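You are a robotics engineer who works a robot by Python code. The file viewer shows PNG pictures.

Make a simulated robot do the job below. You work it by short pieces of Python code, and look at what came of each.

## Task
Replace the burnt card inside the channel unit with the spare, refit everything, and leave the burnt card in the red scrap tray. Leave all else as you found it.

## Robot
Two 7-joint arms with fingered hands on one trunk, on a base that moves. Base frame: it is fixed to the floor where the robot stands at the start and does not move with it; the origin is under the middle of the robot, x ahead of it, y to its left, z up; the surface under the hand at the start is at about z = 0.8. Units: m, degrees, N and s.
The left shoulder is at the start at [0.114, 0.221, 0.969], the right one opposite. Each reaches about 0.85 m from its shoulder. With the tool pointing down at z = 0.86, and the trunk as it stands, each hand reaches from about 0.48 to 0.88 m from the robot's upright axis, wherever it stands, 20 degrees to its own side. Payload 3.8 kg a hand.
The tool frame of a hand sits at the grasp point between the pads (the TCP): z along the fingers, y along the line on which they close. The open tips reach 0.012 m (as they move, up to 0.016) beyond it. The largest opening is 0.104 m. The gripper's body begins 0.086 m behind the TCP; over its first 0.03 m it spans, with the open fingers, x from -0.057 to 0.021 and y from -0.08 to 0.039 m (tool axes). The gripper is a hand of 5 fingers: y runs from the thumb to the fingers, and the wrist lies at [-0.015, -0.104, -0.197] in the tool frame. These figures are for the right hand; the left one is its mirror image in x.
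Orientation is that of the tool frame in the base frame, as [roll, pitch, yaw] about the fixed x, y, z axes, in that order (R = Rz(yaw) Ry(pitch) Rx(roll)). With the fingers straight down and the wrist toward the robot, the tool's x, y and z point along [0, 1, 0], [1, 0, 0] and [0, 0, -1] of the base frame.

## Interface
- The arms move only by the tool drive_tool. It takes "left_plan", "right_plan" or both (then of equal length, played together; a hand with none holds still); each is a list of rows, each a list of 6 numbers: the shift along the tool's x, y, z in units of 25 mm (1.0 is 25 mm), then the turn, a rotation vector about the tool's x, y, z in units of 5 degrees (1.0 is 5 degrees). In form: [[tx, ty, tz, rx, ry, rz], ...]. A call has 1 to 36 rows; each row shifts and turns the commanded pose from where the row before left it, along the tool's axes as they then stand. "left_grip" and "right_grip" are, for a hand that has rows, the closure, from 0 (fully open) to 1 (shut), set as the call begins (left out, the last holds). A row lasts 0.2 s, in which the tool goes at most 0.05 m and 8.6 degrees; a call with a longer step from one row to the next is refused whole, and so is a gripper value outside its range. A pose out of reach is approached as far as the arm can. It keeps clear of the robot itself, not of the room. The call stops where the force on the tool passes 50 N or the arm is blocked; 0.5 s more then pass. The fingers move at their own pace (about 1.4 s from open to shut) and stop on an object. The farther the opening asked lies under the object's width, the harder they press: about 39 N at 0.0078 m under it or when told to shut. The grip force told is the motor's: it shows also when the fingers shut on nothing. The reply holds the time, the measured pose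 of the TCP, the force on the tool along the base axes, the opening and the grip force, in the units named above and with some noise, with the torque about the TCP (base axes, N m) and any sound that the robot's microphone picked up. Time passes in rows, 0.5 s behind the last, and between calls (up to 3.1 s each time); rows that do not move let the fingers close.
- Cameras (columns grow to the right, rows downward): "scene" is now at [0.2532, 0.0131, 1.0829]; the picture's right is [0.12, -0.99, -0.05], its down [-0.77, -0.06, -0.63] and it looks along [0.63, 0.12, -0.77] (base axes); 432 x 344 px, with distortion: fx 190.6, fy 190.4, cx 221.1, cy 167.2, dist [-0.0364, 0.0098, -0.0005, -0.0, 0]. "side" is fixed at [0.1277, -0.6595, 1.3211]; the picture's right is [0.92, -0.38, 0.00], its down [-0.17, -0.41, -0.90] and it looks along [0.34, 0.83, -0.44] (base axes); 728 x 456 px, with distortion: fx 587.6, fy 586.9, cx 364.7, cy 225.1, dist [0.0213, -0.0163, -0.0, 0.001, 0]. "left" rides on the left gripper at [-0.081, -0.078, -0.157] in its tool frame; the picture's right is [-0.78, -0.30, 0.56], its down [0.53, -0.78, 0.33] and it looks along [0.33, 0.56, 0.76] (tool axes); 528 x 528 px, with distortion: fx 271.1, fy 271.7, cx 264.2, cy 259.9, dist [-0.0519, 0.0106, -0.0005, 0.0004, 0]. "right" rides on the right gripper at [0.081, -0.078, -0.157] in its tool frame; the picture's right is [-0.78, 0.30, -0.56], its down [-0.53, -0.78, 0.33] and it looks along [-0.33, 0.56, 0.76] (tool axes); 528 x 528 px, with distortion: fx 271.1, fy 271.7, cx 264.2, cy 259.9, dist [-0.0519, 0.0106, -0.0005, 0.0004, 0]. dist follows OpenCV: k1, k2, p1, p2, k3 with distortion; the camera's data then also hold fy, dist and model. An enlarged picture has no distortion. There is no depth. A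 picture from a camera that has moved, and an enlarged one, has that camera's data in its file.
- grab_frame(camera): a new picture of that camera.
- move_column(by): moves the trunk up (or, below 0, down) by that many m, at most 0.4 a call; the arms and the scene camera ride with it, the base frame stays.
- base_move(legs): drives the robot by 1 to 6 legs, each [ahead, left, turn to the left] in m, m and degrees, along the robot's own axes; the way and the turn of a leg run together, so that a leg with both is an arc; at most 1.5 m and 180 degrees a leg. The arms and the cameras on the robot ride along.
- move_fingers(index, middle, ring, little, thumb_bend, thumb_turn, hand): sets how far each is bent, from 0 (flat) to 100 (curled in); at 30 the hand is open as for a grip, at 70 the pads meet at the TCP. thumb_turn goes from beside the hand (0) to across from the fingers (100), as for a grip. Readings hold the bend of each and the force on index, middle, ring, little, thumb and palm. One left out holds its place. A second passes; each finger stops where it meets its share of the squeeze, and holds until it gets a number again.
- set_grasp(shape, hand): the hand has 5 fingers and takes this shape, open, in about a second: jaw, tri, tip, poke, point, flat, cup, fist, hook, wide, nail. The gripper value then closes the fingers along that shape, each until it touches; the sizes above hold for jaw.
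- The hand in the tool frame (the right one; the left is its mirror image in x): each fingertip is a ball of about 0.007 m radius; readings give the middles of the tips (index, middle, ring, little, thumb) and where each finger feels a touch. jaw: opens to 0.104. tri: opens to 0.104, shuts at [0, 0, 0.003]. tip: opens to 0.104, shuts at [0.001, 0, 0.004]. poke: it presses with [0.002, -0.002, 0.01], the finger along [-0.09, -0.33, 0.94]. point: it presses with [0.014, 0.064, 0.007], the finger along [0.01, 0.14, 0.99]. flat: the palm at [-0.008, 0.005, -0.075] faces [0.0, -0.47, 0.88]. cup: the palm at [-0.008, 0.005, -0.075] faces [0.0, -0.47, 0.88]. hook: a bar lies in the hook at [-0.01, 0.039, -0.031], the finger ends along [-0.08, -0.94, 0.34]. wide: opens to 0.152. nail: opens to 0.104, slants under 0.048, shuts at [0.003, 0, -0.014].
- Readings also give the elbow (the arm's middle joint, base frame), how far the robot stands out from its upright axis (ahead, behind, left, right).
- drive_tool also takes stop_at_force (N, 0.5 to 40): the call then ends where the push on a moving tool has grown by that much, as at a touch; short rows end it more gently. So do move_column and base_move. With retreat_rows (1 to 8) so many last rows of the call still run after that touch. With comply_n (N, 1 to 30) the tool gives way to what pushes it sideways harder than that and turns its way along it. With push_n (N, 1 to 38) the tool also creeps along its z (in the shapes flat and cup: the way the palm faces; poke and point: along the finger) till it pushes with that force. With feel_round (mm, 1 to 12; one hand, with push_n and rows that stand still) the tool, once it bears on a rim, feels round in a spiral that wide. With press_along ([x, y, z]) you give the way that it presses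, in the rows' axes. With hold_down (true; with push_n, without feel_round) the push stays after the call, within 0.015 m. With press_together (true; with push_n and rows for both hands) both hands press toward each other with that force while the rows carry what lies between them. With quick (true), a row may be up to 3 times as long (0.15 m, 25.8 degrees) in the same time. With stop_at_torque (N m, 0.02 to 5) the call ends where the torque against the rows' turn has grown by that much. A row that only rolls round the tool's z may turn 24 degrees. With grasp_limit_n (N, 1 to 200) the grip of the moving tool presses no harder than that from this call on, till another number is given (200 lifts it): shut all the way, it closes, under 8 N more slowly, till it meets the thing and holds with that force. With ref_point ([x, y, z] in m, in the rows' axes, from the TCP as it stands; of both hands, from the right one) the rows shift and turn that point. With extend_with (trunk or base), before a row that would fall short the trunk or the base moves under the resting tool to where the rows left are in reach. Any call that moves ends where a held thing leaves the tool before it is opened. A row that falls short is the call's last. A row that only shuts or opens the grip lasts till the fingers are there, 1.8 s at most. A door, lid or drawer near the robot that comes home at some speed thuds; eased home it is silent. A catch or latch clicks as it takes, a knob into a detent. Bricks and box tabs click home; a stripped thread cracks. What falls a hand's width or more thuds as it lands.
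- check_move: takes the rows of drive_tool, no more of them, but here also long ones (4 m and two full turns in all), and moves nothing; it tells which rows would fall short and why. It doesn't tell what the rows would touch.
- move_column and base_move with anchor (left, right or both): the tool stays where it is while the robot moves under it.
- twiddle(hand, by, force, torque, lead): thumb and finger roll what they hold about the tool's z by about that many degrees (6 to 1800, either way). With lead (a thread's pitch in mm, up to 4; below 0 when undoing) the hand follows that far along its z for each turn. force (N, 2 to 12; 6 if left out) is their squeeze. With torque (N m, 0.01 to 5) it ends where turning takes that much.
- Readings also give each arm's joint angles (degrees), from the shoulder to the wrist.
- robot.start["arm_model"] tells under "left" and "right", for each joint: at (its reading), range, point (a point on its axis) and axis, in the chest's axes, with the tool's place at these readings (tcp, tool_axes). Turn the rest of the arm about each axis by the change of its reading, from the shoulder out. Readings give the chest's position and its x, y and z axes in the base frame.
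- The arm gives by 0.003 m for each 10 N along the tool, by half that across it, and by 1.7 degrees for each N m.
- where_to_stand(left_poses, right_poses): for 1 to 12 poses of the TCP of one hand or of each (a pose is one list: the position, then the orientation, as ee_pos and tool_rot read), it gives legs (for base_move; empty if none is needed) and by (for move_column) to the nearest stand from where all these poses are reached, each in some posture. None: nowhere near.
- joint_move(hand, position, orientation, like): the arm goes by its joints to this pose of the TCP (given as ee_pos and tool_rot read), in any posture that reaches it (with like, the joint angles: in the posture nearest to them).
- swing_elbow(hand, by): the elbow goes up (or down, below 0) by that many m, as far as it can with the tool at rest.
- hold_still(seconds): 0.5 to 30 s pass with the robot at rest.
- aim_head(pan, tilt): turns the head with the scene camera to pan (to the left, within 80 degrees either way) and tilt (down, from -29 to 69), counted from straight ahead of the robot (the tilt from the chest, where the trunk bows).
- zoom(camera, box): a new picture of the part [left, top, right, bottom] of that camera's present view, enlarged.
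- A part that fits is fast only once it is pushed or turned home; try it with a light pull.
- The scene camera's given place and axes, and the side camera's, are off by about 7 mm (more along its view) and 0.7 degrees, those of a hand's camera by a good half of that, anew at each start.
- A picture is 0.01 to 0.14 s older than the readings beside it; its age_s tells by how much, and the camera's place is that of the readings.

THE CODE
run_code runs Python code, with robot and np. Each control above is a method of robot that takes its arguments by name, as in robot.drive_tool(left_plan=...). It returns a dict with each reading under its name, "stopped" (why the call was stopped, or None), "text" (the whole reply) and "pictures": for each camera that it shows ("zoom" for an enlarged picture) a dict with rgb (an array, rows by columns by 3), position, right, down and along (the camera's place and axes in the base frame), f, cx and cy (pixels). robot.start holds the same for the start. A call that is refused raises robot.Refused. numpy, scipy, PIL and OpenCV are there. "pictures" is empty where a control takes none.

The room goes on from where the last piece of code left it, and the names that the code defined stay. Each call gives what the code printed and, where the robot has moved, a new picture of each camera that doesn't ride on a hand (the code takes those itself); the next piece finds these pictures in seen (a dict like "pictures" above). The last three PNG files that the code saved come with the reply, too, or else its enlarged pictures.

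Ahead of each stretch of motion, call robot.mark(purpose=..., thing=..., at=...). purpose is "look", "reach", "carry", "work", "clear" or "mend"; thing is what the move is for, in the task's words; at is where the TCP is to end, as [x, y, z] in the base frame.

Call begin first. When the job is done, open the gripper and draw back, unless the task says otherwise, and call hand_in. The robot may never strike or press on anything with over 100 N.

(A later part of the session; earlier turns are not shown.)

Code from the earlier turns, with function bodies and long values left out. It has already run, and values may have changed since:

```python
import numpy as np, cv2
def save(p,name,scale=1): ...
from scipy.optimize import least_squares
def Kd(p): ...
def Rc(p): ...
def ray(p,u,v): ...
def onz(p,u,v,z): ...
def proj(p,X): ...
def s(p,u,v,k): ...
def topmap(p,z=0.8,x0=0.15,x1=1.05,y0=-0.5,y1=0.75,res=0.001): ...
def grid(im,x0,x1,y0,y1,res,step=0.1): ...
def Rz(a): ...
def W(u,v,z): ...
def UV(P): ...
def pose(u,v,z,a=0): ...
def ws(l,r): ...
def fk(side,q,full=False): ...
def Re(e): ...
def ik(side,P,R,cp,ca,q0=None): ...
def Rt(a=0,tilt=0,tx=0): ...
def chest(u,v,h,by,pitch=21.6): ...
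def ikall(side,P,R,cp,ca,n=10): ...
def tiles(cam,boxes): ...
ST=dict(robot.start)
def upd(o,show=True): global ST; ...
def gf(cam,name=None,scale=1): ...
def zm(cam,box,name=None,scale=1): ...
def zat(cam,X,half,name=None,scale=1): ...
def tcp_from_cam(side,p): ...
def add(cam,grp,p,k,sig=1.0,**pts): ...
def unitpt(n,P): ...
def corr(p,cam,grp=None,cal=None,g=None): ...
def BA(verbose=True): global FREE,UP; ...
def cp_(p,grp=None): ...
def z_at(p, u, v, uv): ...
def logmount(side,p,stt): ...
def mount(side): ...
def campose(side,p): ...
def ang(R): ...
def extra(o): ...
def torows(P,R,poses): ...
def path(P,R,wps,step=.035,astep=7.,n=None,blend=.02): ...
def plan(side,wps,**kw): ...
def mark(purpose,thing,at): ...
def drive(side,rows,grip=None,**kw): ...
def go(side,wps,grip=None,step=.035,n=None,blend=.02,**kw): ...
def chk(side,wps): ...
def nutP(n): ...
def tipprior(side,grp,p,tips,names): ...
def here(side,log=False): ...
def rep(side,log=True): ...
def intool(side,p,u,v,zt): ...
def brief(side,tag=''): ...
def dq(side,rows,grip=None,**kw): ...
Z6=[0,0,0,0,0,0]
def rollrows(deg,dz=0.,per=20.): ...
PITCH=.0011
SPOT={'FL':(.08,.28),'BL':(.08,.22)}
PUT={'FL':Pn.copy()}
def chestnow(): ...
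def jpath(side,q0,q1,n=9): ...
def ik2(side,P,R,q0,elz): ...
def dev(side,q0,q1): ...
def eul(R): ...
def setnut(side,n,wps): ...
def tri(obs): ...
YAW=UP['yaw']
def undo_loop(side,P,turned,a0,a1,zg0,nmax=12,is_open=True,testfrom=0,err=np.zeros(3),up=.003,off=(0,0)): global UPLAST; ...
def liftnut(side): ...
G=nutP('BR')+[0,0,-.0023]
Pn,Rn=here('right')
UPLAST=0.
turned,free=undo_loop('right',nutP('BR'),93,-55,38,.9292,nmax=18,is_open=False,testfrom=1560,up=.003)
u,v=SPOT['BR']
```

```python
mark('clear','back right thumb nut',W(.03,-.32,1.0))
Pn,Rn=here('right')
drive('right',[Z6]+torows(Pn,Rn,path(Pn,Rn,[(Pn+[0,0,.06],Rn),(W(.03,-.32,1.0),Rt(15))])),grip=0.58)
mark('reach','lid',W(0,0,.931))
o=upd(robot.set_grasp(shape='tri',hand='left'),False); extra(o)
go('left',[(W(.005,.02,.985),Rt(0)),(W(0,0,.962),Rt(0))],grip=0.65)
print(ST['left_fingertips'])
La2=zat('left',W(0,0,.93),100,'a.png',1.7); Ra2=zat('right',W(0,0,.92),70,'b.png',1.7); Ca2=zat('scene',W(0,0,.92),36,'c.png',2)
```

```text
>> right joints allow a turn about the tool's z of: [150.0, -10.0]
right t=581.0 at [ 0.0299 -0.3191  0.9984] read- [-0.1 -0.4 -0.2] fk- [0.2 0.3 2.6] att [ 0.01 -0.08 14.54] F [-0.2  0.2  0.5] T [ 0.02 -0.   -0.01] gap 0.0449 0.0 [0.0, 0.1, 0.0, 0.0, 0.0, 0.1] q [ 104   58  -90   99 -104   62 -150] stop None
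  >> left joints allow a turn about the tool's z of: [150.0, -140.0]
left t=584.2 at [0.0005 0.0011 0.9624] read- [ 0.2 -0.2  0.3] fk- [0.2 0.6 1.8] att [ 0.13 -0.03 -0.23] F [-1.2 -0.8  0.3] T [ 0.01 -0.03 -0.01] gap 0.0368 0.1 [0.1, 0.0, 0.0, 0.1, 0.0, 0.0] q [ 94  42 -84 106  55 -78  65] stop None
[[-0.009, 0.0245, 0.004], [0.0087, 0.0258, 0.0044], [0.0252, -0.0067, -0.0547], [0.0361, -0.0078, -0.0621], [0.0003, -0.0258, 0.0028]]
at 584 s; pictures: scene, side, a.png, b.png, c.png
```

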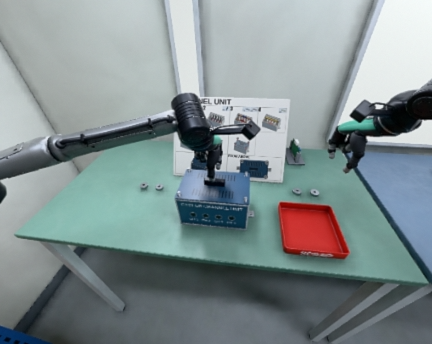

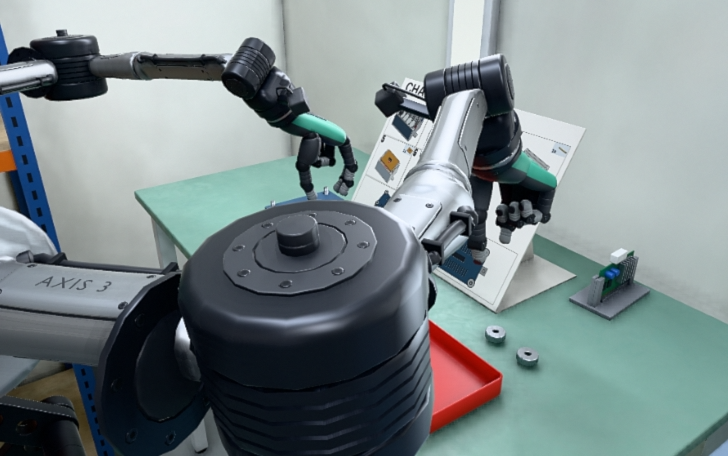

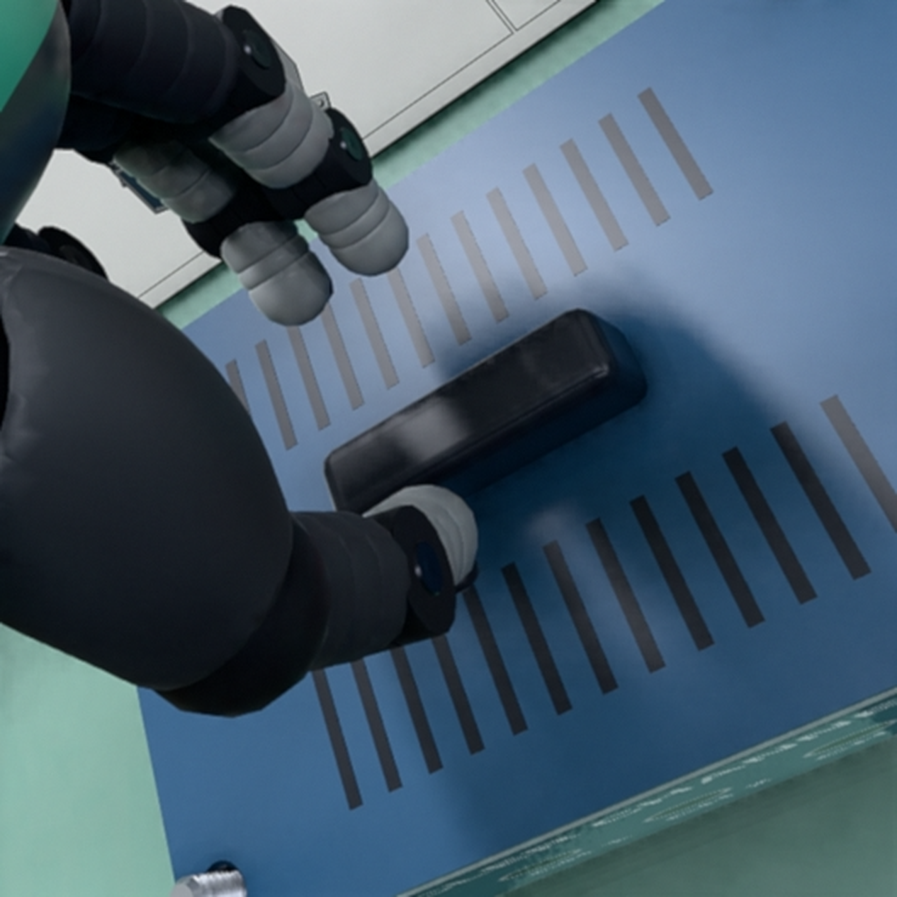

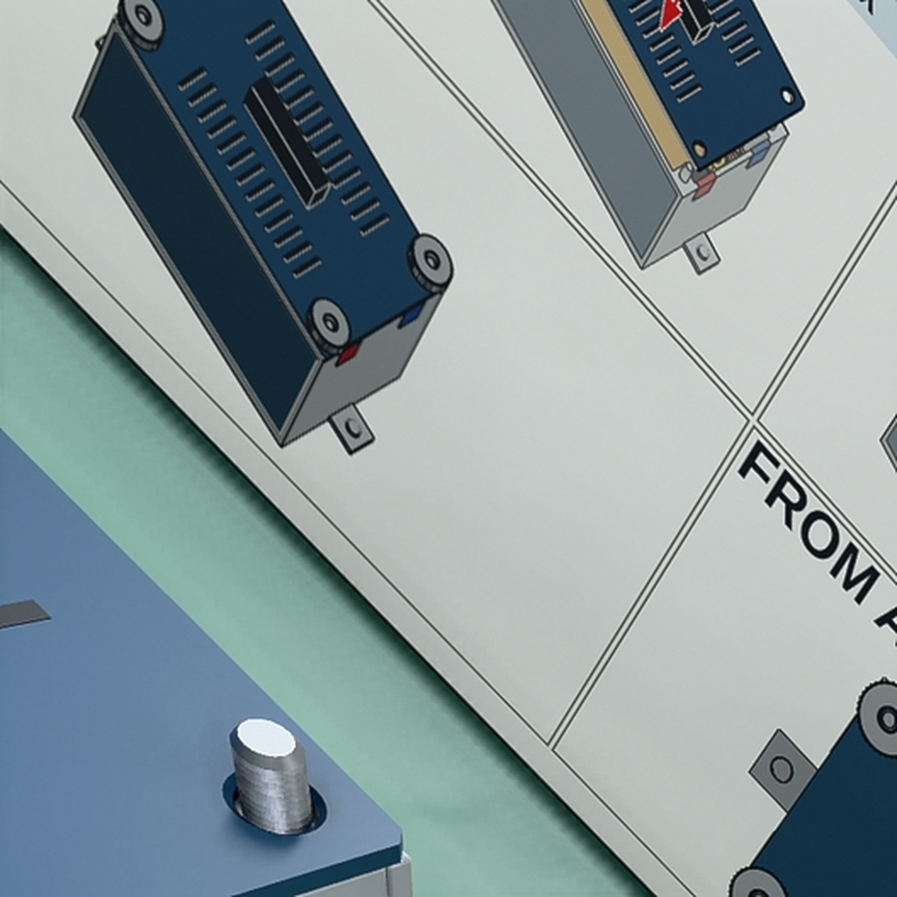

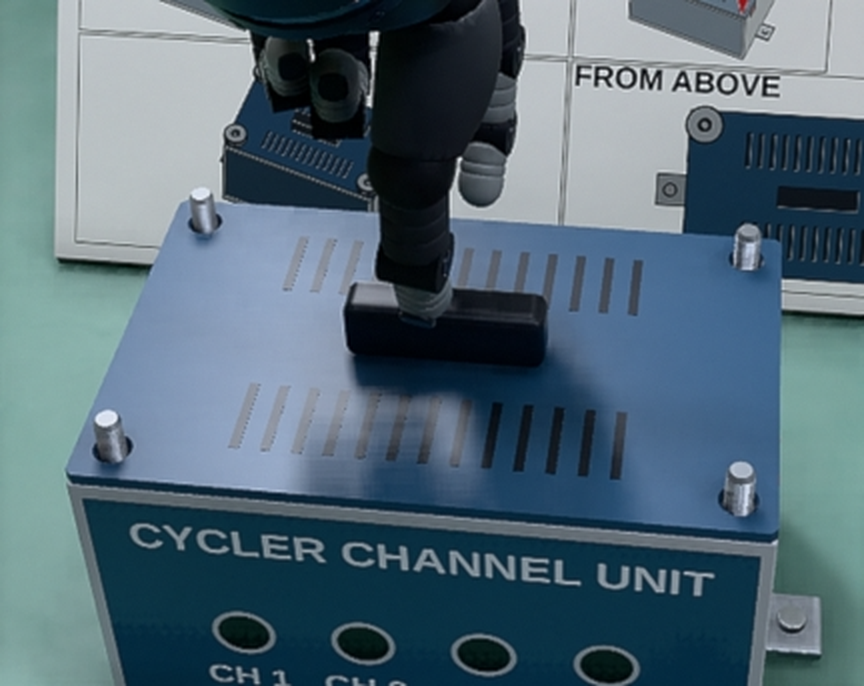

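```python
GL=W(0,0,.9305)
go('left',[(GL,Rt(0))],n=5,stop_at_force=5)
mark('carry','lid',W(-.07,.46,.817))
dq('left',[Z6,Z6,Z6],grip=1.0,grasp_limit_n=25); Pn,Rn,F,T=brief('left','grip'); print(ST['left_finger forces'],ST['left_fingertips'],ST['left_touch']); GRIP={'lid':(Pn,Rn)}
La3=zat('left',W(0,0,.92),130,'a.png',1.7)
dq('left',[[0,0,-.08,0,0,0]]*3+[[0,0,-.16,0,0,0]]*4+[Z6]*3,stop_at_force=12); Pn,Rn,F,T=brief('left','lift'); print(ST['left_finger forces'],ST['left_ft_torque'])
La4=zat('left',W(0,0,.942),130,'b.png',1.7); Ca3=zat('scene',W(0,0,.92),36,'c.png',2)
```

```text
>> left joints allow a turn about the tool's z of: [150.0, -140.0]
left t=585.9 at [ 0.0007 -0.0012  0.9311] read- [ 0.8 -0.3 -0.1] fk- [-0.5  0.8  0.7] att [0.23 0.06 0.28] F [-0.3 -0.1 -0.2] T [-0.02  0.02  0.03] gap 0.0368 0.1 [0.1, 0.0, 0.0, 0.0, 0.1, 0.0] q [ 91  41 -85 105  51 -76  68] stop None
grip t=587.9 [ 0.0011 -0.001   0.9313] [ 0.16 -0.16  0.26] F [-0.3 -0.   0.3] Tz 0.00 gap 0.0097 9.2 19.2 [ 91  41 -85 105  51 -76  68] 
[9.2, 10.0, 0.0, 0.1, 19.2, 0.1] [[-0.0077, 0.0093, 0.0032], [0.0088, 0.01, 0.0031], [0.0253, -0.0072, -0.0604], [0.0339, -0.007, -0.0658], [0.0001, -0.0102, 0.0025]] [[-0.008, 0.0085, 0.0032], [0.0083, 0.0081, 0.0087], None, None, [-0.0005, -0.0075, 0.0016]]
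lift t=590.0 [ 0.0007 -0.0007  0.9515] [ 0.11 -0.    0.18] F [ 0.6  1.1 -3.9] Tz -0.02 gap 0.0076 10.1 20.9 [ 93  42 -85 106  54 -77  67] 
[10.1, 11.8, 0.1, 0.0, 20.9, 0.0] [0.03, 0.03, -0.02]
at 590 s; pictures: scene, side, a.png, b.png, c.png
```

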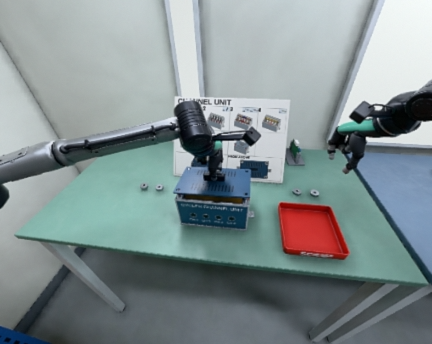

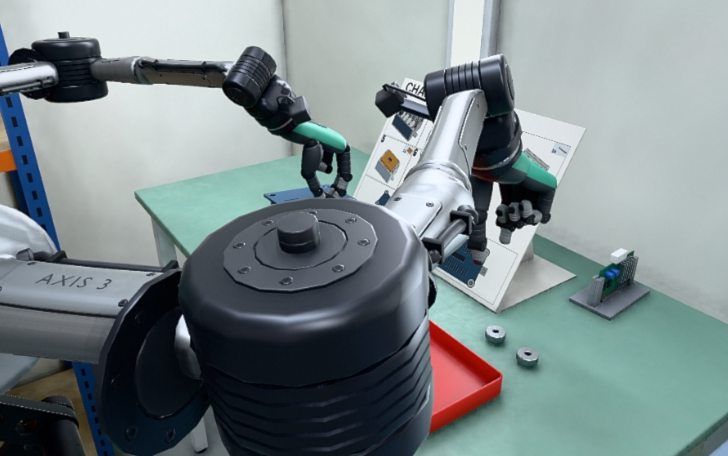

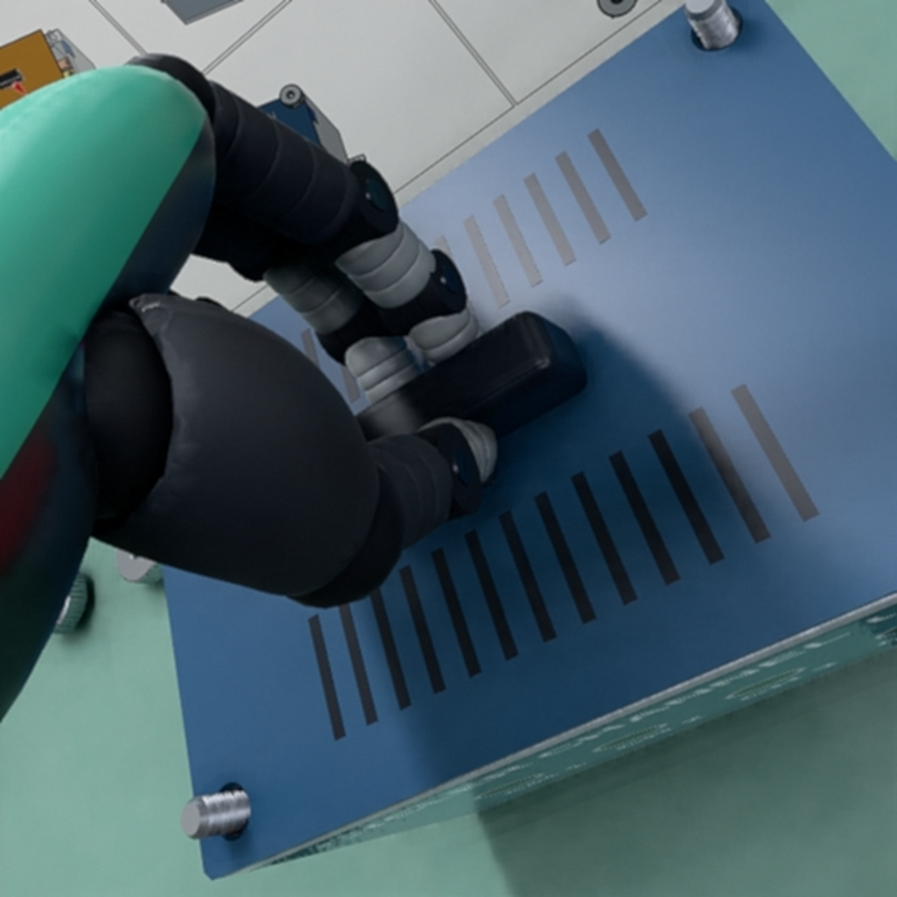

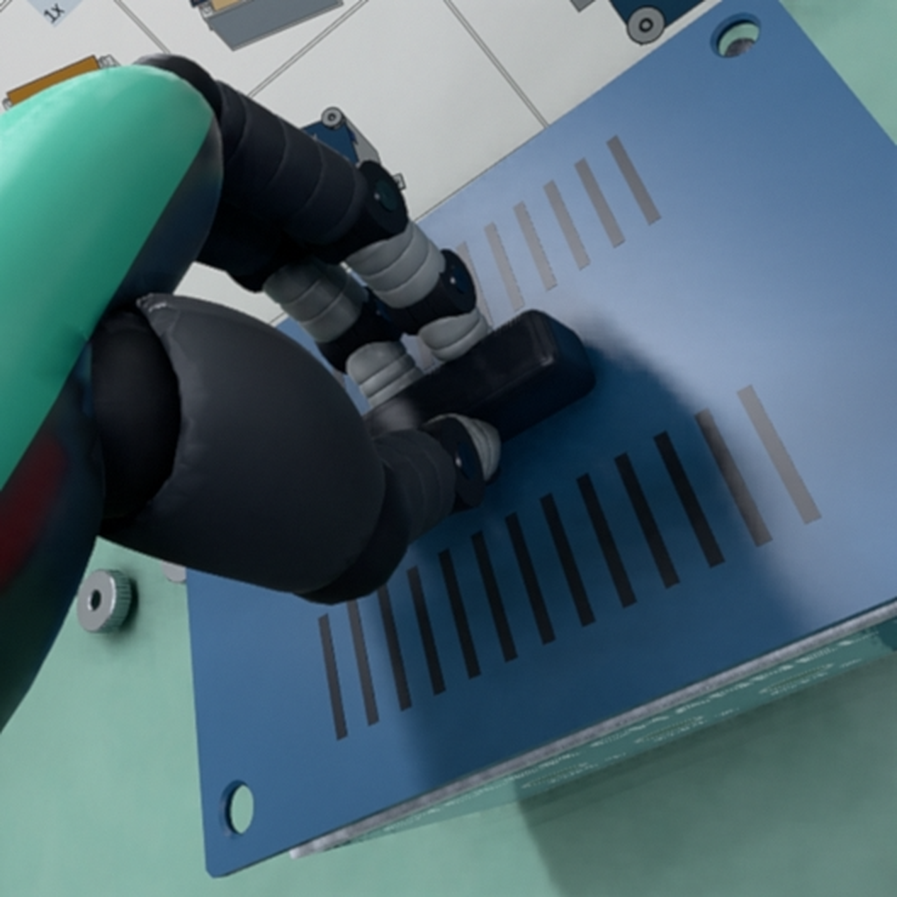

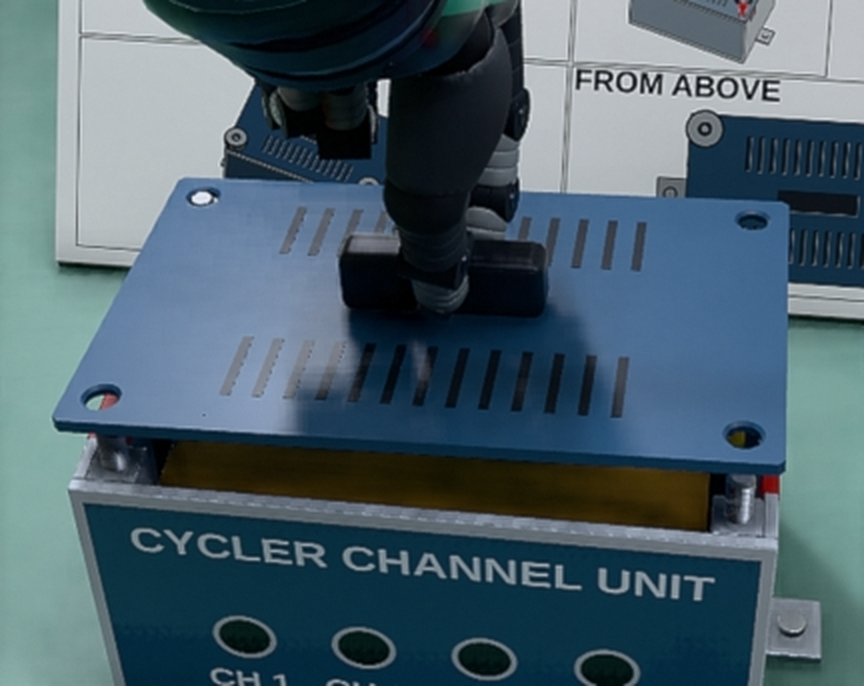

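```python
def lidpt(n):
    if n[0]=='h': return np.array([UP['a']*(1 if n[1]=='B' else -1),UP['b']*(1 if n[2]=='L' else -1),0])
    u={'Bf':UP['s2'],'Bn':UP['s1'],'Ff':-UP['s1'],'Fn':-UP['s2']}[n[1]+n[3]]
    return np.array([u,UP['sv']*(1 if n[2]=='L' else -1),0])
def fitpose(obs,x0):
    "obs: (corrected pic,k,model point,u,v); returns [u,v,z,rx,ry,rz] in the unit frame"
    def f(x):
        R=Rz(YAW)@Re(x[3:]); t=W(*x[:3])
        return np.concatenate([proj(p,t+R@m)[0]-((np.array([u,v])+.5)/k-.5) for p,k,m,u,v in obs])
    r=least_squares(f,x0,x_scale=[.001]*3+[1]*3); return r.x,round(float(r.fun.std()),2)
def lidfit(pics,x0):
    obs=[]
    for p,k,pts in pics: obs+=[(cp_(p),k,lidpt(n),*uv) for n,uv in pts.items()]
    return fitpose(obs,x0)
print('before',lidfit([(La3,1.7,dict(sBRf=(593,131),sBRn=(641,218),sFRf=(739,388),sFRn=(812,518),sFLf=(313,617),sFLn=(339,738)))],[0,0,.917,0,0,0]))
print('hand',lidfit([(La4,1.7,dict(hBR=(737,37),hFL=(236,808),sBRf=(612,139),sBRn=(656,221),sFRf=(745,388),sFRn=(814,520),sFLf=(323,617),sFLn=(341,738)))],[0,0,.937,0,0,0]))
print('scene',lidfit([(Ca3,2,dict(hBL=(202,196),hBR=(752,220),hFL=(101,397),hFR=(744,434),sFLf=(247,337),sFLn=(225,395),sFRf=(624,358),sFRn=(618,416),sBRf=(642,223),sBRn=(637,271)))],[0,0,.937,0,0,0]))
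```

```text
before (array([-0.0003,  0.0008,  0.9192,  0.3671, -0.4096,  0.2739]), 0.31)
hand (array([-0.0007, -0.0006,  0.9379, -1.8967,  5.228 , -0.6443]), 0.37)
scene (array([-0.0008, -0.0003,  0.9377, -1.8663,  5.0457, -0.3839]), 0.31)
at 590 s; pictures: none, as the robot has not moved
```

```python
def held(side,x):
    "object's pose in the tool frame from its fitted pose x"
    Pn,Rn=here(side); return Rn.T@(W(*x[:3])-Pn),Rn.T@Rz(YAW)@Re(x[3:])
def toolfor(H,u,v,z,e=(0,0,0)):
    Ro=Rz(YAW)@Re(e); R=Ro@H[1].T; return W(u,v,z)-R@H[0],R
H=held('left',np.array([-.0008,-.0004,.9378,-1.88,5.1,-.5]))
SPOT['lid']=(-.07,.455); u,v=SPOT['lid']
wps=[toolfor(H,0,.005,.965,(-1,3,0)),toolfor(H,-.04,.26,.96),toolfor(H,u,v,.90),toolfor(H,u,v,.818)]
chk('left',wps)
mark('carry','lid',toolfor(H,u,v,.8035)[0])
go('left',wps,blend=.03,step=.03)
La5=zat('left',W(u,v,.815),130,'a.png',1.7); Ca4=zat('scene',W(u,v,.815),45,'c.png',2)
```

```text
every row is in reach
left fingertips at the last pose, as now bent (base frame): [[0.24, 0.567, 0.828], [0.237, 0.586, 0.828], [0.215, 0.594, 0.896], [0.21, 0.603, 0.902], [0.221, 0.571, 0.828]]
  >> left_touch: [[-0.0085, 0.0071, 0.0034], [0.0077, 0.0075, 0.0061], -, -, [0.0012, -0.008, 0.003]] | left joints allow a turn about the tool's z of: [0.0, 0.0]
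left t=594.8 at [-0.0714  0.4544  0.8294] read- [0.  0.5 0.6] fk- [ 0.5 -0.8  1.6] att [ 1.98 -5.09  0.9 ] F [ 0.1  0.5 -2.8] T [-0.01  0.03  0.02] gap 0.0066 24.7 [8.7, 13.5, 0.0, 0.0, 22.2, 0.1] q [ 75  92 -89  90  91 -26  -2] stop None
at 595 s; pictures: scene, side, a.png, c.png
```

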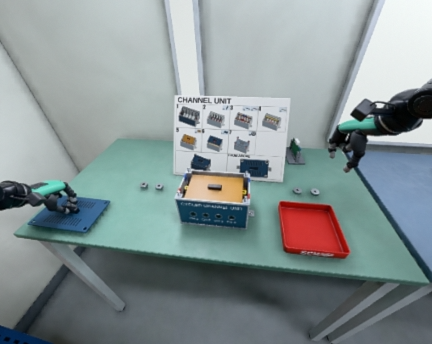

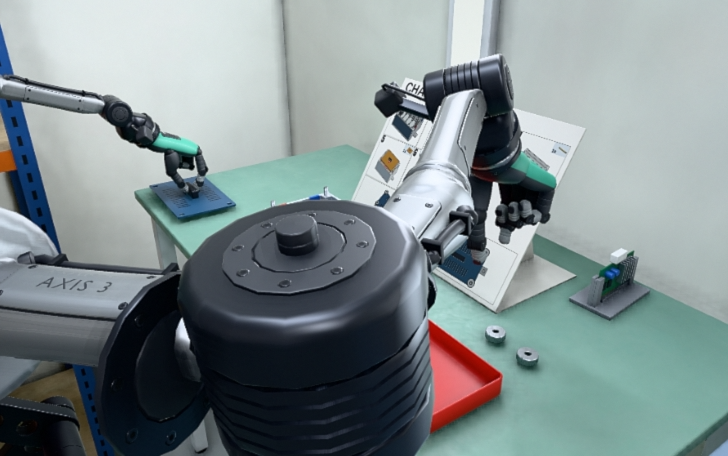

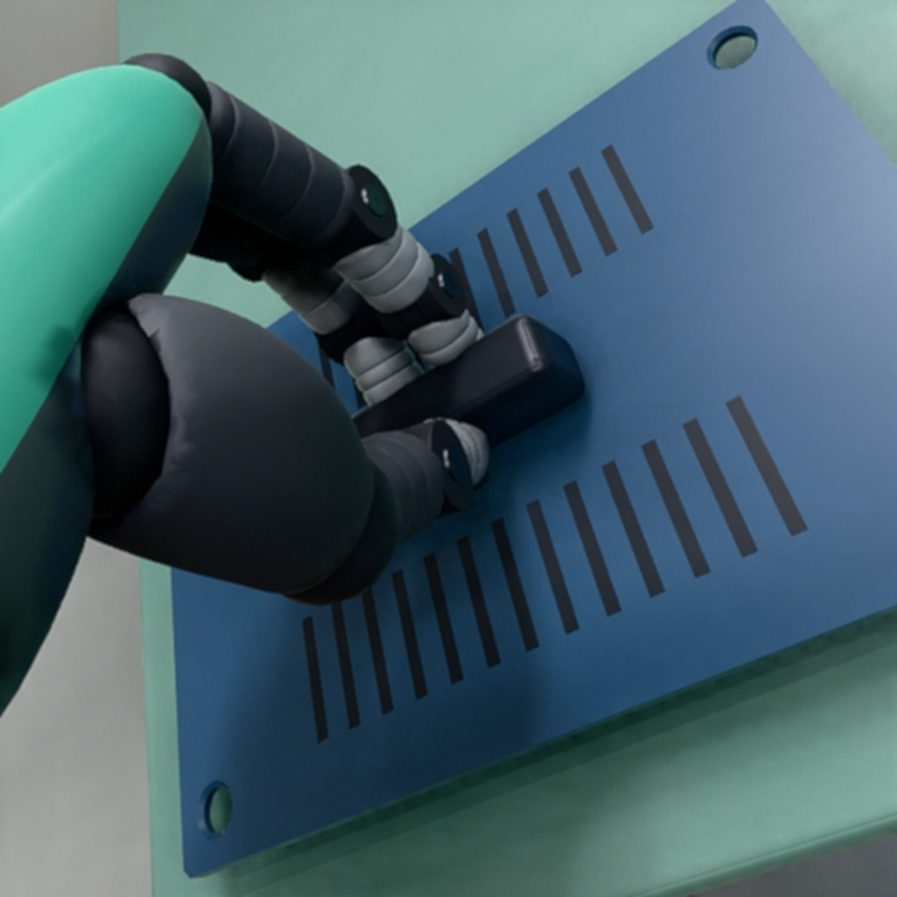

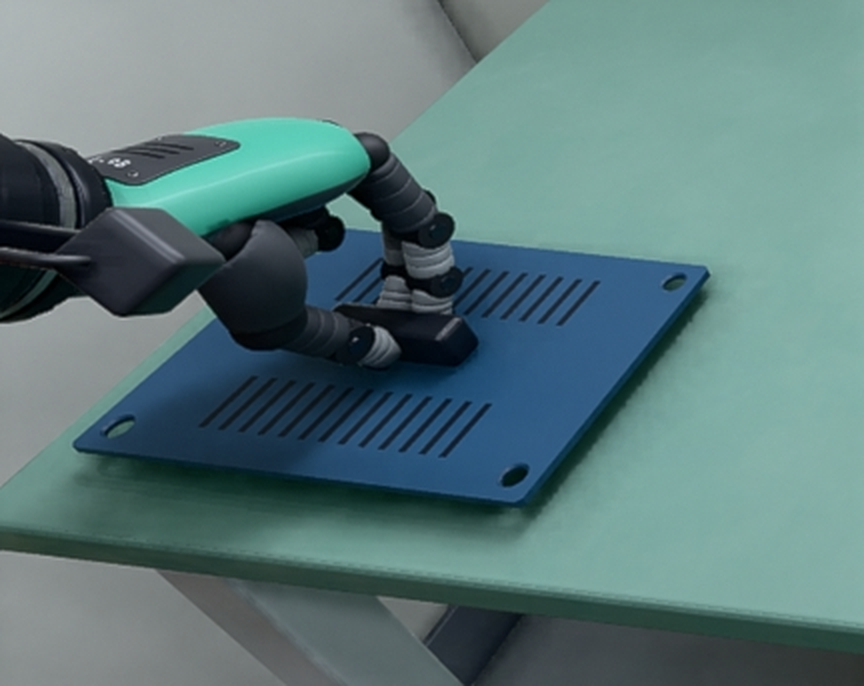

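```python
print('hand',lidfit([(La5,1.7,dict(hBR=(732,47),hFL=(216,809),sBRf=(607,147),sBRn=(648,231),sFRf=(734,399),sFRn=(800,532),sFLf=(307,620),sFLn=(323,741)))],[u,v,.817,0,0,0]))
dq('left',[[0,0,.12,0,0,0]]*2+[[0,0,.07,0,0,0]]*8,stop_at_force=6); Pn,Rn,F,T=brief('left','touch'); PUT['lid']=(Pn,Rn)
La5=zat('left',W(u,v,.815),130,'a.png',1.7); Ca5=zat('scene',W(0,0,.90),33,'c.png',2.2)
```

```text
hand (array([-0.0728,  0.4555,  0.8156,  0.5257,  1.0575, -0.4641]), 0.35)
  >> stopped in row 8 (left hand): the force on the tool changed by as much as was asked; the commanded pose now lies on the row's line, as far along as the tool got
touch t=597.0 [-0.0691  0.4533  0.8192] [ 1.99 -5.21  0.87] F [-0.   0.9 -1.4] Tz -0.05 gap 0.0073 8.6 22.5 [ 74  91 -89  88  91 -24  -3] stopped in row 8 (left hand): the force on the tool changed by as much as was asked; the commanded pose now lies on the row's line, as far along as the tool got
at 597 s; pictures: scene, side, a.png, c.png
```

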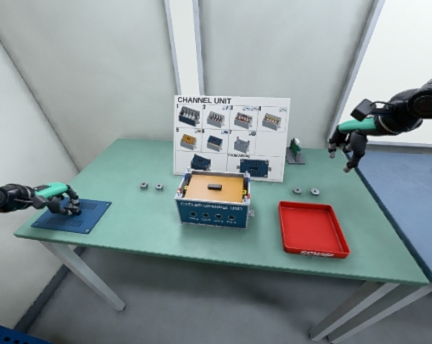

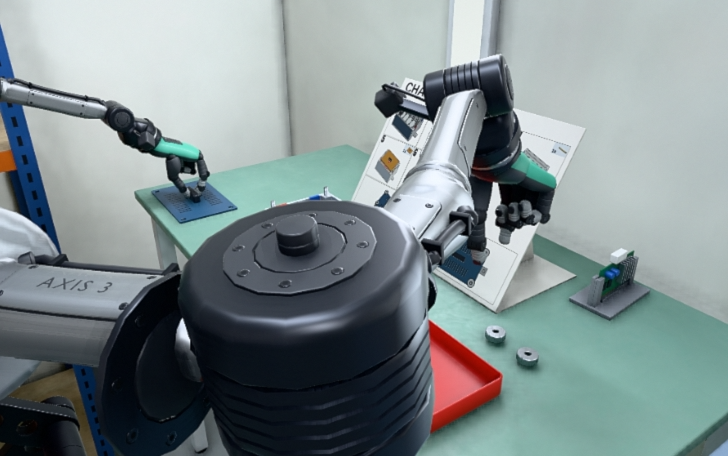

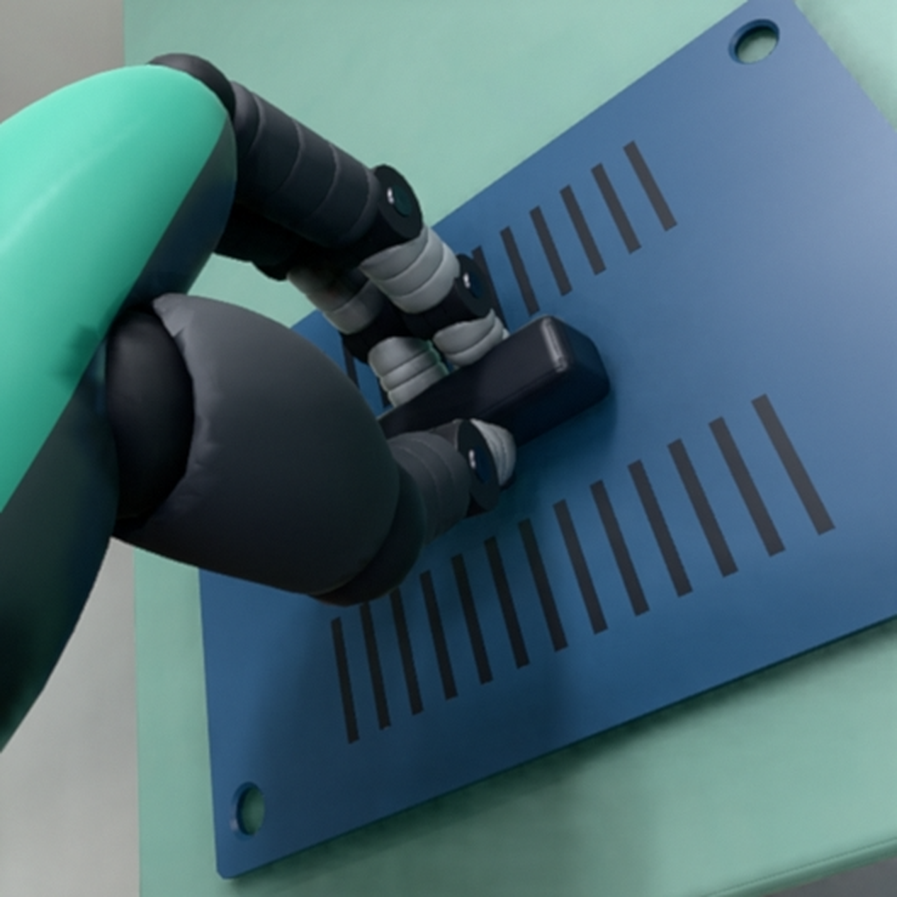

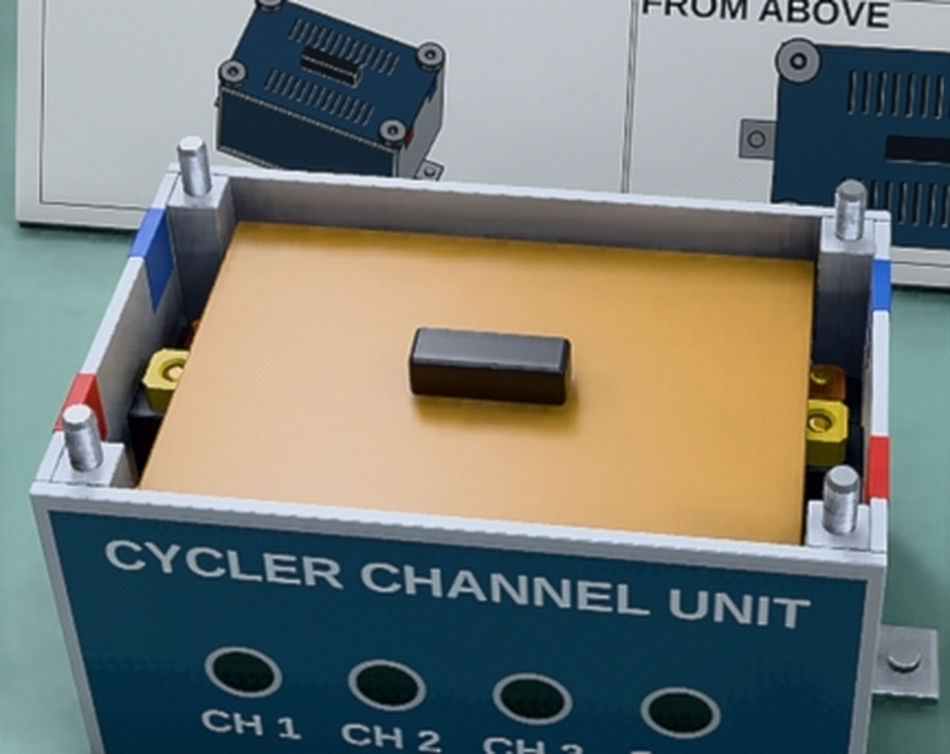

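```python
def onu(p,px,py,u0,ax=0):
    o,r=ray(p,px,py); o=UV(o); r=Rz(YAW).T@r; return o+r*(u0-o[ax])/r[ax]
q=cp_(Ca5); k=2.2
print('rim back',UV(onz(q,232/k,180/k,.914)),UV(onz(q,818/k,216/k,.914)),'rim front',UV(onz(q,140/k,490/k,.914)),UV(onz(q,806/k,545/k,.914)))
print('cover back',onu(q,240/k,222/k,.059),onu(q,813/k,262/k,.059))
print('handle',onu(q,410/k,392/k,-.006),onu(q,568/k,403/k,-.006),onu(q,411/k,360/k,-.006),onu(q,417/k,328/k,.006))
mark('clear','lid',W(-.07,.455,.88))
Pn,Rn=here('left')
rows=[Z6]+torows(Pn,Rn,path(Pn,Rn,[(Pn+[0,0,.07],Rn),(W(-.04,.25,.985),Rt(0)),(W(0,.02,.985),Rt(0)),(W(0,0,.95),Rt(0))],blend=.03))
mark('reach','inner cover',W(0,0,.909))
drive('left',rows,grip=0.68)
La6=zat('left',W(0,0,.90),140,'a.png',1.8); Ca6=zat('scene',W(-.07,.455,.805),45,'c.png',2)
```

```text
rim back [0.0551 0.0794 0.914 ] [ 0.0567 -0.0805  0.914 ] rim front [-0.0596  0.0728  0.914 ] [-0.0594 -0.0814  0.914 ]
cover back [0.059  0.0801 0.8957] [ 0.059  -0.0801  0.8957]
handle [-0.006   0.0196  0.8991] [-0.006  -0.0207  0.8995] [-0.006   0.0187  0.9103] [0.006  0.0194 0.9101]
  >> left joints allow a turn about the tool's z of: [150.0, -140.0]
left t=602.1 at [-0.0035  0.0021  0.9516] read- [ 0.8 -0.2  0.7] fk- [-0.5  0.4  0.1] att [-0.17  0.06 -0.44] F [0.2 0.1 0.3] T [-0.04 -0.01 -0.02] gap 0.034 0.0 [0.0, 0.0, 0.0, 0.1, 0.0, 0.0] q [ 89  42 -79 107  52 -80  64] stop None
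at 602 s; pictures: scene, side, a.png, c.png
```

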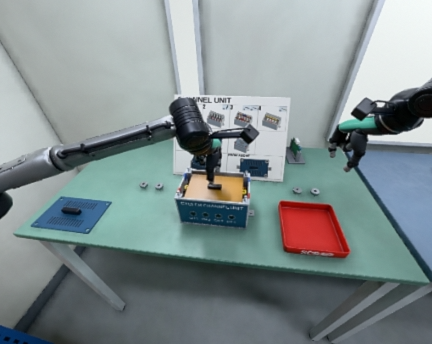

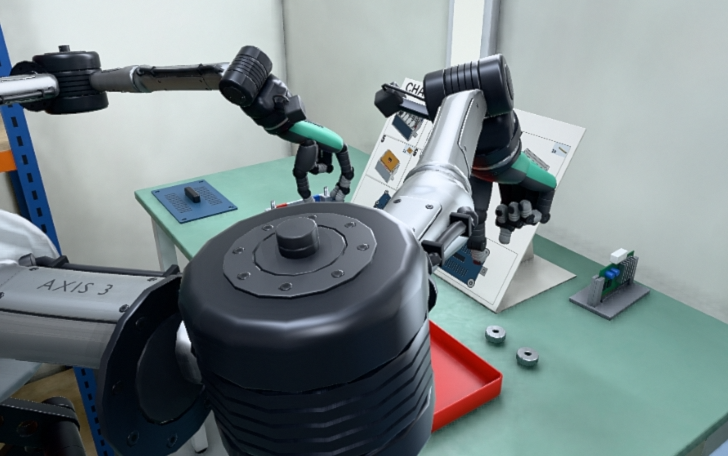

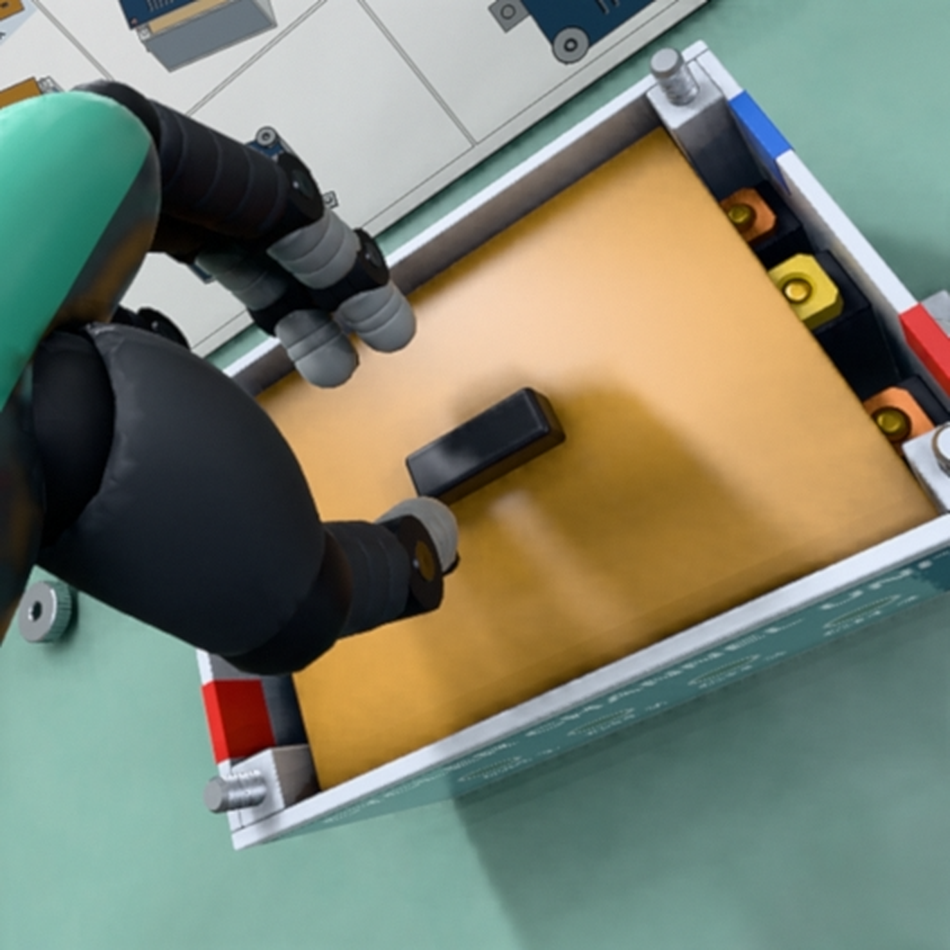

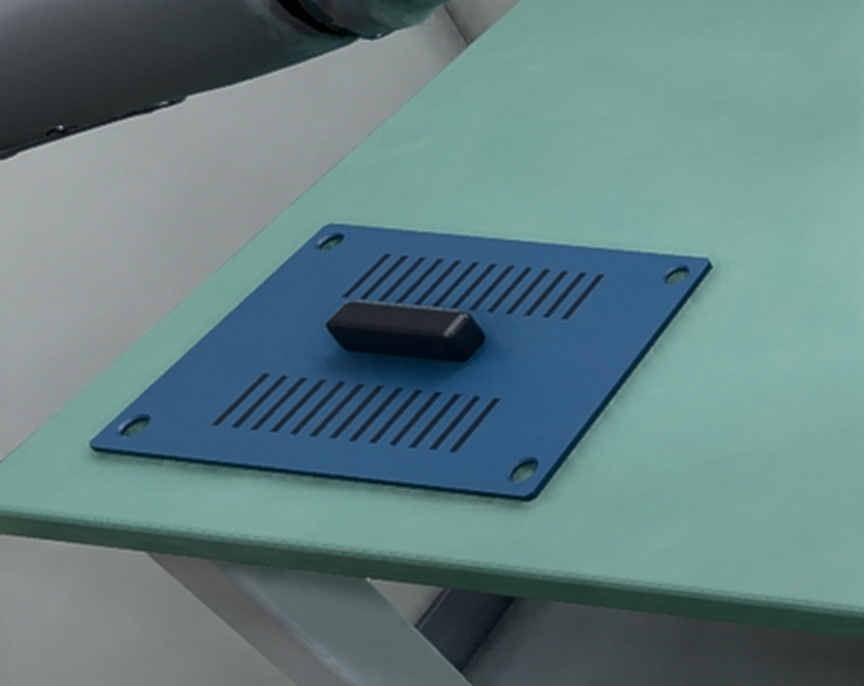

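```python
A=cp_(La6);B=cp_(Ca5)
def t2(a,b,A=None,ka=1.8,B=None,kb=2.2):
    X,e=tri([s(A,*a,ka),s(B,*b,kb)]); return UV(X),e
for n,a,b in (('cover BR',(663,127),(813,262)),('h far R',(530,388),(571,340)),('h far L',(406,460),(417,328)),('h near R',(552,432),(566,368)),('h bottom near R',(566,437),(567,403)),('pin Y',(796,290),(821,423)),('pin B',(740,214),(819,379)),('stud BR',(667,61),(851,188)),('stud FL',(217,795),(77,416)),('rim BR',(700,41),(889,212)),('rim FL',(235,848),(31,492))):
    print(n,*t2(a,b,A,1.8,B,2.2))
for n,a in (('inner back',(650,92)),('inner back2',(400,265)),('inner front',(322,791)),('inner front2',(940,518)),('post FL',(276,747)),('post FL',(278,806)),('post BR',(668,128)),('post FR',(903,447))): print(n,UV(onz(A,a[0]/1.8,a[1]/1.8,.914)))
for a in ((322,790),(293,675),(936,517),(770,275),(412,292)): print('cover',UV(onz(A,a[0]/1.8,a[1]/1.8,.898)))
print('lid on table',lidfit([(Ca6,2,dict(hBL=(329,241),hBR=(677,274),hFL=(134,425),hFR=(523,468),sFLf=(263,375),sFLn=(215,424),sFRf=(497,399),sFRn=(454,450),sBRf=(600,276),sBRn=(565,318)))],[-.07,.455,.803,0,0,0]))
```

```text
cover BR [ 0.0517 -0.0798  0.9022] [0.0, 0.0]
h far R [ 0.0027 -0.0203  0.9133] [0.1, 0.1]
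h far L [0.0037 0.0188 0.9122] [0.3, 0.3]
h near R [-0.0108 -0.021   0.9164] [0.2, 0.2]
h bottom near R [-0.0085 -0.0203  0.9023] [0.3, 0.3]
pin Y [-0.0021 -0.0833  0.8957] [0.6, 0.6]
pin B [ 0.0296 -0.0833  0.8804] [0.0, 0.0]
stud BR [ 0.0453 -0.088   0.9336] [0.0, 0.0]
stud FL [-0.0526  0.0875  0.9293] [0.4, 0.4]
rim BR [ 0.0573 -0.0984  0.9165] [0.5, 0.5]
rim FL [-0.0628  0.0981  0.914 ] [0.1, 0.1]
inner back [ 0.0547 -0.0819  0.914 ]
inner back2 [ 0.0546 -0.0018  0.914 ]
inner front [-0.0593  0.0685  0.914 ]
inner front2 [-0.0601 -0.0789  0.914 ]
post FL [-0.046   0.0788  0.914 ]
post FL [-0.0584  0.0823  0.914 ]
post BR [ 0.0427 -0.0804  0.914 ]
post FR [-0.0466 -0.0809  0.914 ]
cover [-0.057   0.0801  0.898 ]
cover [-0.028   0.0801  0.898 ]
cover [-0.0577 -0.0788  0.898 ]
cover [ 0.0031 -0.08    0.898 ]
cover [0.0553 0.004  0.898 ]
lid on table (array([-0.0683,  0.4588,  0.8034,  0.2898,  0.0076,  0.0632]), 0.57)
at 602 s; pictures: none, as the robot has not moved
```

```python
ZS=.9284
def known(n):
    if n[0]=='p' and len(n)==3: return W(UP['a']*(1 if n[1]=='B' else -1),UP['b']*(1 if n[2]=='L' else -1),ZS)
    if n in KN: return W(*KN[n])
    return unitpt(n,UP)
KN={}
def anchor(p,k,sig=1.,show=True,**pts):
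    def f(g):
        q=corr(p,p['cam'],g=g)
        return np.r_[np.concatenate([(proj(q,known(n))[0]-((np.array(uv)+.5)/k-.5))/sig for n,uv in pts.items()]),g[:3]/.001,g[3:]/np.radians(.15)]
    r=least_squares(f,np.zeros(6),x_scale=[.001]*6)
    if show: print('anchor before',np.round(f(np.zeros(6))[:-6],1),'after',np.round(r.fun[:-6],1),np.round(r.x[:3]*1e3,1),np.round(np.degrees(r.x[3:]),2))
    return corr(p,p['cam'],g=r.x)
A=anchor(La6,1.8,pBR=(667,61),pFL=(217,795))
B=anchor(Ca5,2.2,pBL=(191,146),pBR=(851,188),pFL=(77,416),pFR=(842,477),ch1=(243,671),ch2=(387,685),ch3=(532,699),ch4=(680,712),tabR=(903,659))
for n,a,b in (('cover BR',(663,127),(813,262)),('h far R',(530,388),(571,340)),('h far L',(406,460),(417,328)),('h bottom near R',(566,437),(567,403)),('pin Y',(796,290),(821,423)),('pin B',(740,214),(819,379)),('stud BR',(667,61),(851,188)),('rim BR',(700,41),(889,212)),('rim FL',(235,848),(31,492))):
    print(n,*t2(a,b,A,1.8,B,2.2))
for z in (.897,.898,.899):
  print(z,[np.round(UV(onz(A,a[0]/1.8,a[1]/1.8,z))[:2],4) for a in ((663,127),(412,292),(322,790),(936,517))],[np.round(UV(onz(B,a[0]/2.2,a[1]/2.2,z))[:2],4) for a in ((240,222),(813,262),(410,392),(568,403))])
```

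```text
anchor before [-2.2 -3.  -1.6 -3.4] after [-0.2 -0.2 -0.  -0.1] [1.  0.3 0.5] [ 0.02 -0.09 -0.02]
anchor before [-0.1 -0.   0.3  0.7  0.  -0.3  0.3 -0.   0.   0.6 -0.3  0.3 -0.2  0.  -0.4  0.3  0.4 -2.4] after [ 0.1 -0.   0.3  0.9  0.1 -0.3  0.3  0.1 -0.   0.6 -0.4  0.3 -0.2  0.1 -0.4  0.4  0.3 -2.1] [-0.1 -0.1 -0.1] [-0.01 -0.03  0.03]
cover BR [ 0.0557 -0.0799  0.8989] [0.1, 0.1]
h far R [ 0.0052 -0.0198  0.9111] [0.4, 0.4]
h far L [0.006  0.0196 0.9104] [0.1, 0.1]
h bottom near R [-0.0062 -0.0198  0.9002] [0.6, 0.6]
pin Y [ 0.0004 -0.0834  0.8933] [0.6, 0.6]
pin B [ 0.0327 -0.0834  0.8775] [0.0, 0.0]
stud BR [ 0.0495 -0.0881  0.9304] [0.1, 0.1]
rim BR [ 0.0616 -0.0987  0.9132] [0.3, 0.3]
rim FL [-0.0615  0.0991  0.9129] [0.5, 0.5]
0.897 [array([ 0.0568, -0.08  ]), array([0.0578, 0.0046]), array([-0.0554,  0.0812]), array([-0.0561, -0.0788])] [array([0.0575, 0.0797]), array([ 0.0577, -0.08  ]), array([-0.0039,  0.0202]), array([-0.0034, -0.0204])]
0.898 [array([ 0.0561, -0.08  ]), array([0.0571, 0.0042]), array([-0.0556,  0.0805]), array([-0.0562, -0.0787])] [array([0.0563, 0.0793]), array([ 0.0565, -0.08  ]), array([-0.0049,  0.0199]), array([-0.0044, -0.0205])]
0.899 [array([ 0.0555, -0.08  ]), array([0.0565, 0.0039]), array([-0.0557,  0.0798]), array([-0.0564, -0.0787])] [array([0.0552, 0.0789]), array([ 0.0553, -0.08  ]), array([-0.0059,  0.0197]), array([-0.0054, -0.0206])]
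at 602 s; pictures: none, as the robot has not moved
```

```python
GC=W(0,0,.9098)
go('left',[(GC+[0,0,.008],Rt(0))],n=4)
go('left',[(GC,Rt(0))],n=4,stop_at_force=2.5)
mark('carry','inner cover',W(.07,.44,.815))
dq('left',[Z6,Z6,Z6],grip=1.0,grasp_limit_n=12); Pn,Rn,F,T=brief('left','grip'); print(ST['left_finger forces'],ST['left_fingertips'],ST['left_touch']); GRIP['cover']=(Pn,Rn)
La7=zat('left',W(0,0,.90),150,'a.png',1.7)
dq('left',[[0,0,-.08,0,0,0]]*2+[[0,0,-.2,0,0,0]]*8,stop_at_force=6); Pn,Rn,F,T=brief('left','lift'); print(ST['left_finger forces'],ST['left_ft_torque'])
La8=zat('left',W(0,0,.942),150,'b.png',1.7); Ca7=zat('scene',W(0,0,.92),36,'c.png',2)
```

```text
>> left joints allow a turn about the tool's z of: [150.0, -140.0]
left t=603.3 at [ 0.0011 -0.001   0.9173] read- [-0.1  0.5 -0.1] fk- [ 0.1 -0.1  1. ] att [-0.28  0.03  0.12] F [-0.9 -0.7  0.1] T [ 0.01  0.02 -0.04] gap 0.034 0.1 [0.0, 0.0, 0.0, 0.0, 0.0, 0.0] q [ 87  41 -82 105  48 -77  66] stop None
  >> left joints allow a turn about the tool's z of: [150.0, -140.0]
left t=604.3 at [-0.0003 -0.0005  0.9111] read- [-0.   0.4  0.5] fk- [-0.1  0.1 -0.2] att [-0.26  0.08  0.06] F [0.8 0.8 0. ] T [-0.01 -0.01  0.01] gap 0.034 0.2 [0.0, 0.1, 0.0, 0.1, 0.0, 0.0] q [ 86  41 -82 106  48 -76  67] stop None
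grip t=606.5 [-0.0003 -0.0004  0.9111] [ 0.14 -0.01  0.12] F [ 1.9 -1.4  0.8] Tz 0.01 gap 0.0088 8.0 11.2 [ 86  41 -82 106  48 -76  67] 
[8.0, 5.7, 0.0, 0.0, 11.2, 0.0] [[-0.0091, 0.0111, 0.0046], [0.0086, 0.0114, 0.0046], [0.0251, -0.0075, -0.0635], [0.0361, -0.0068, -0.0677], [-0.0001, -0.0128, 0.0032]] [[-0.0088, 0.0063, 0.0034], [0.0095, 0.0069, 0.0045], None, None, [-0.0008, -0.0082, 0.0031]]
lift t=608.9 [-0.0013  0.0005  0.9534] [0.33 0.19 0.08] F [-0.  -0.6 -1. ] Tz -0.02 gap 0.0094 6.2 11.4 [ 89  41 -79 106  52 -81  64] 
[6.2, 5.3, 0.0, 0.1, 11.4, 0.0] [0.03, 0.02, -0.02]
at 609 s; pictures: scene, side, a.png, b.png, c.png
```

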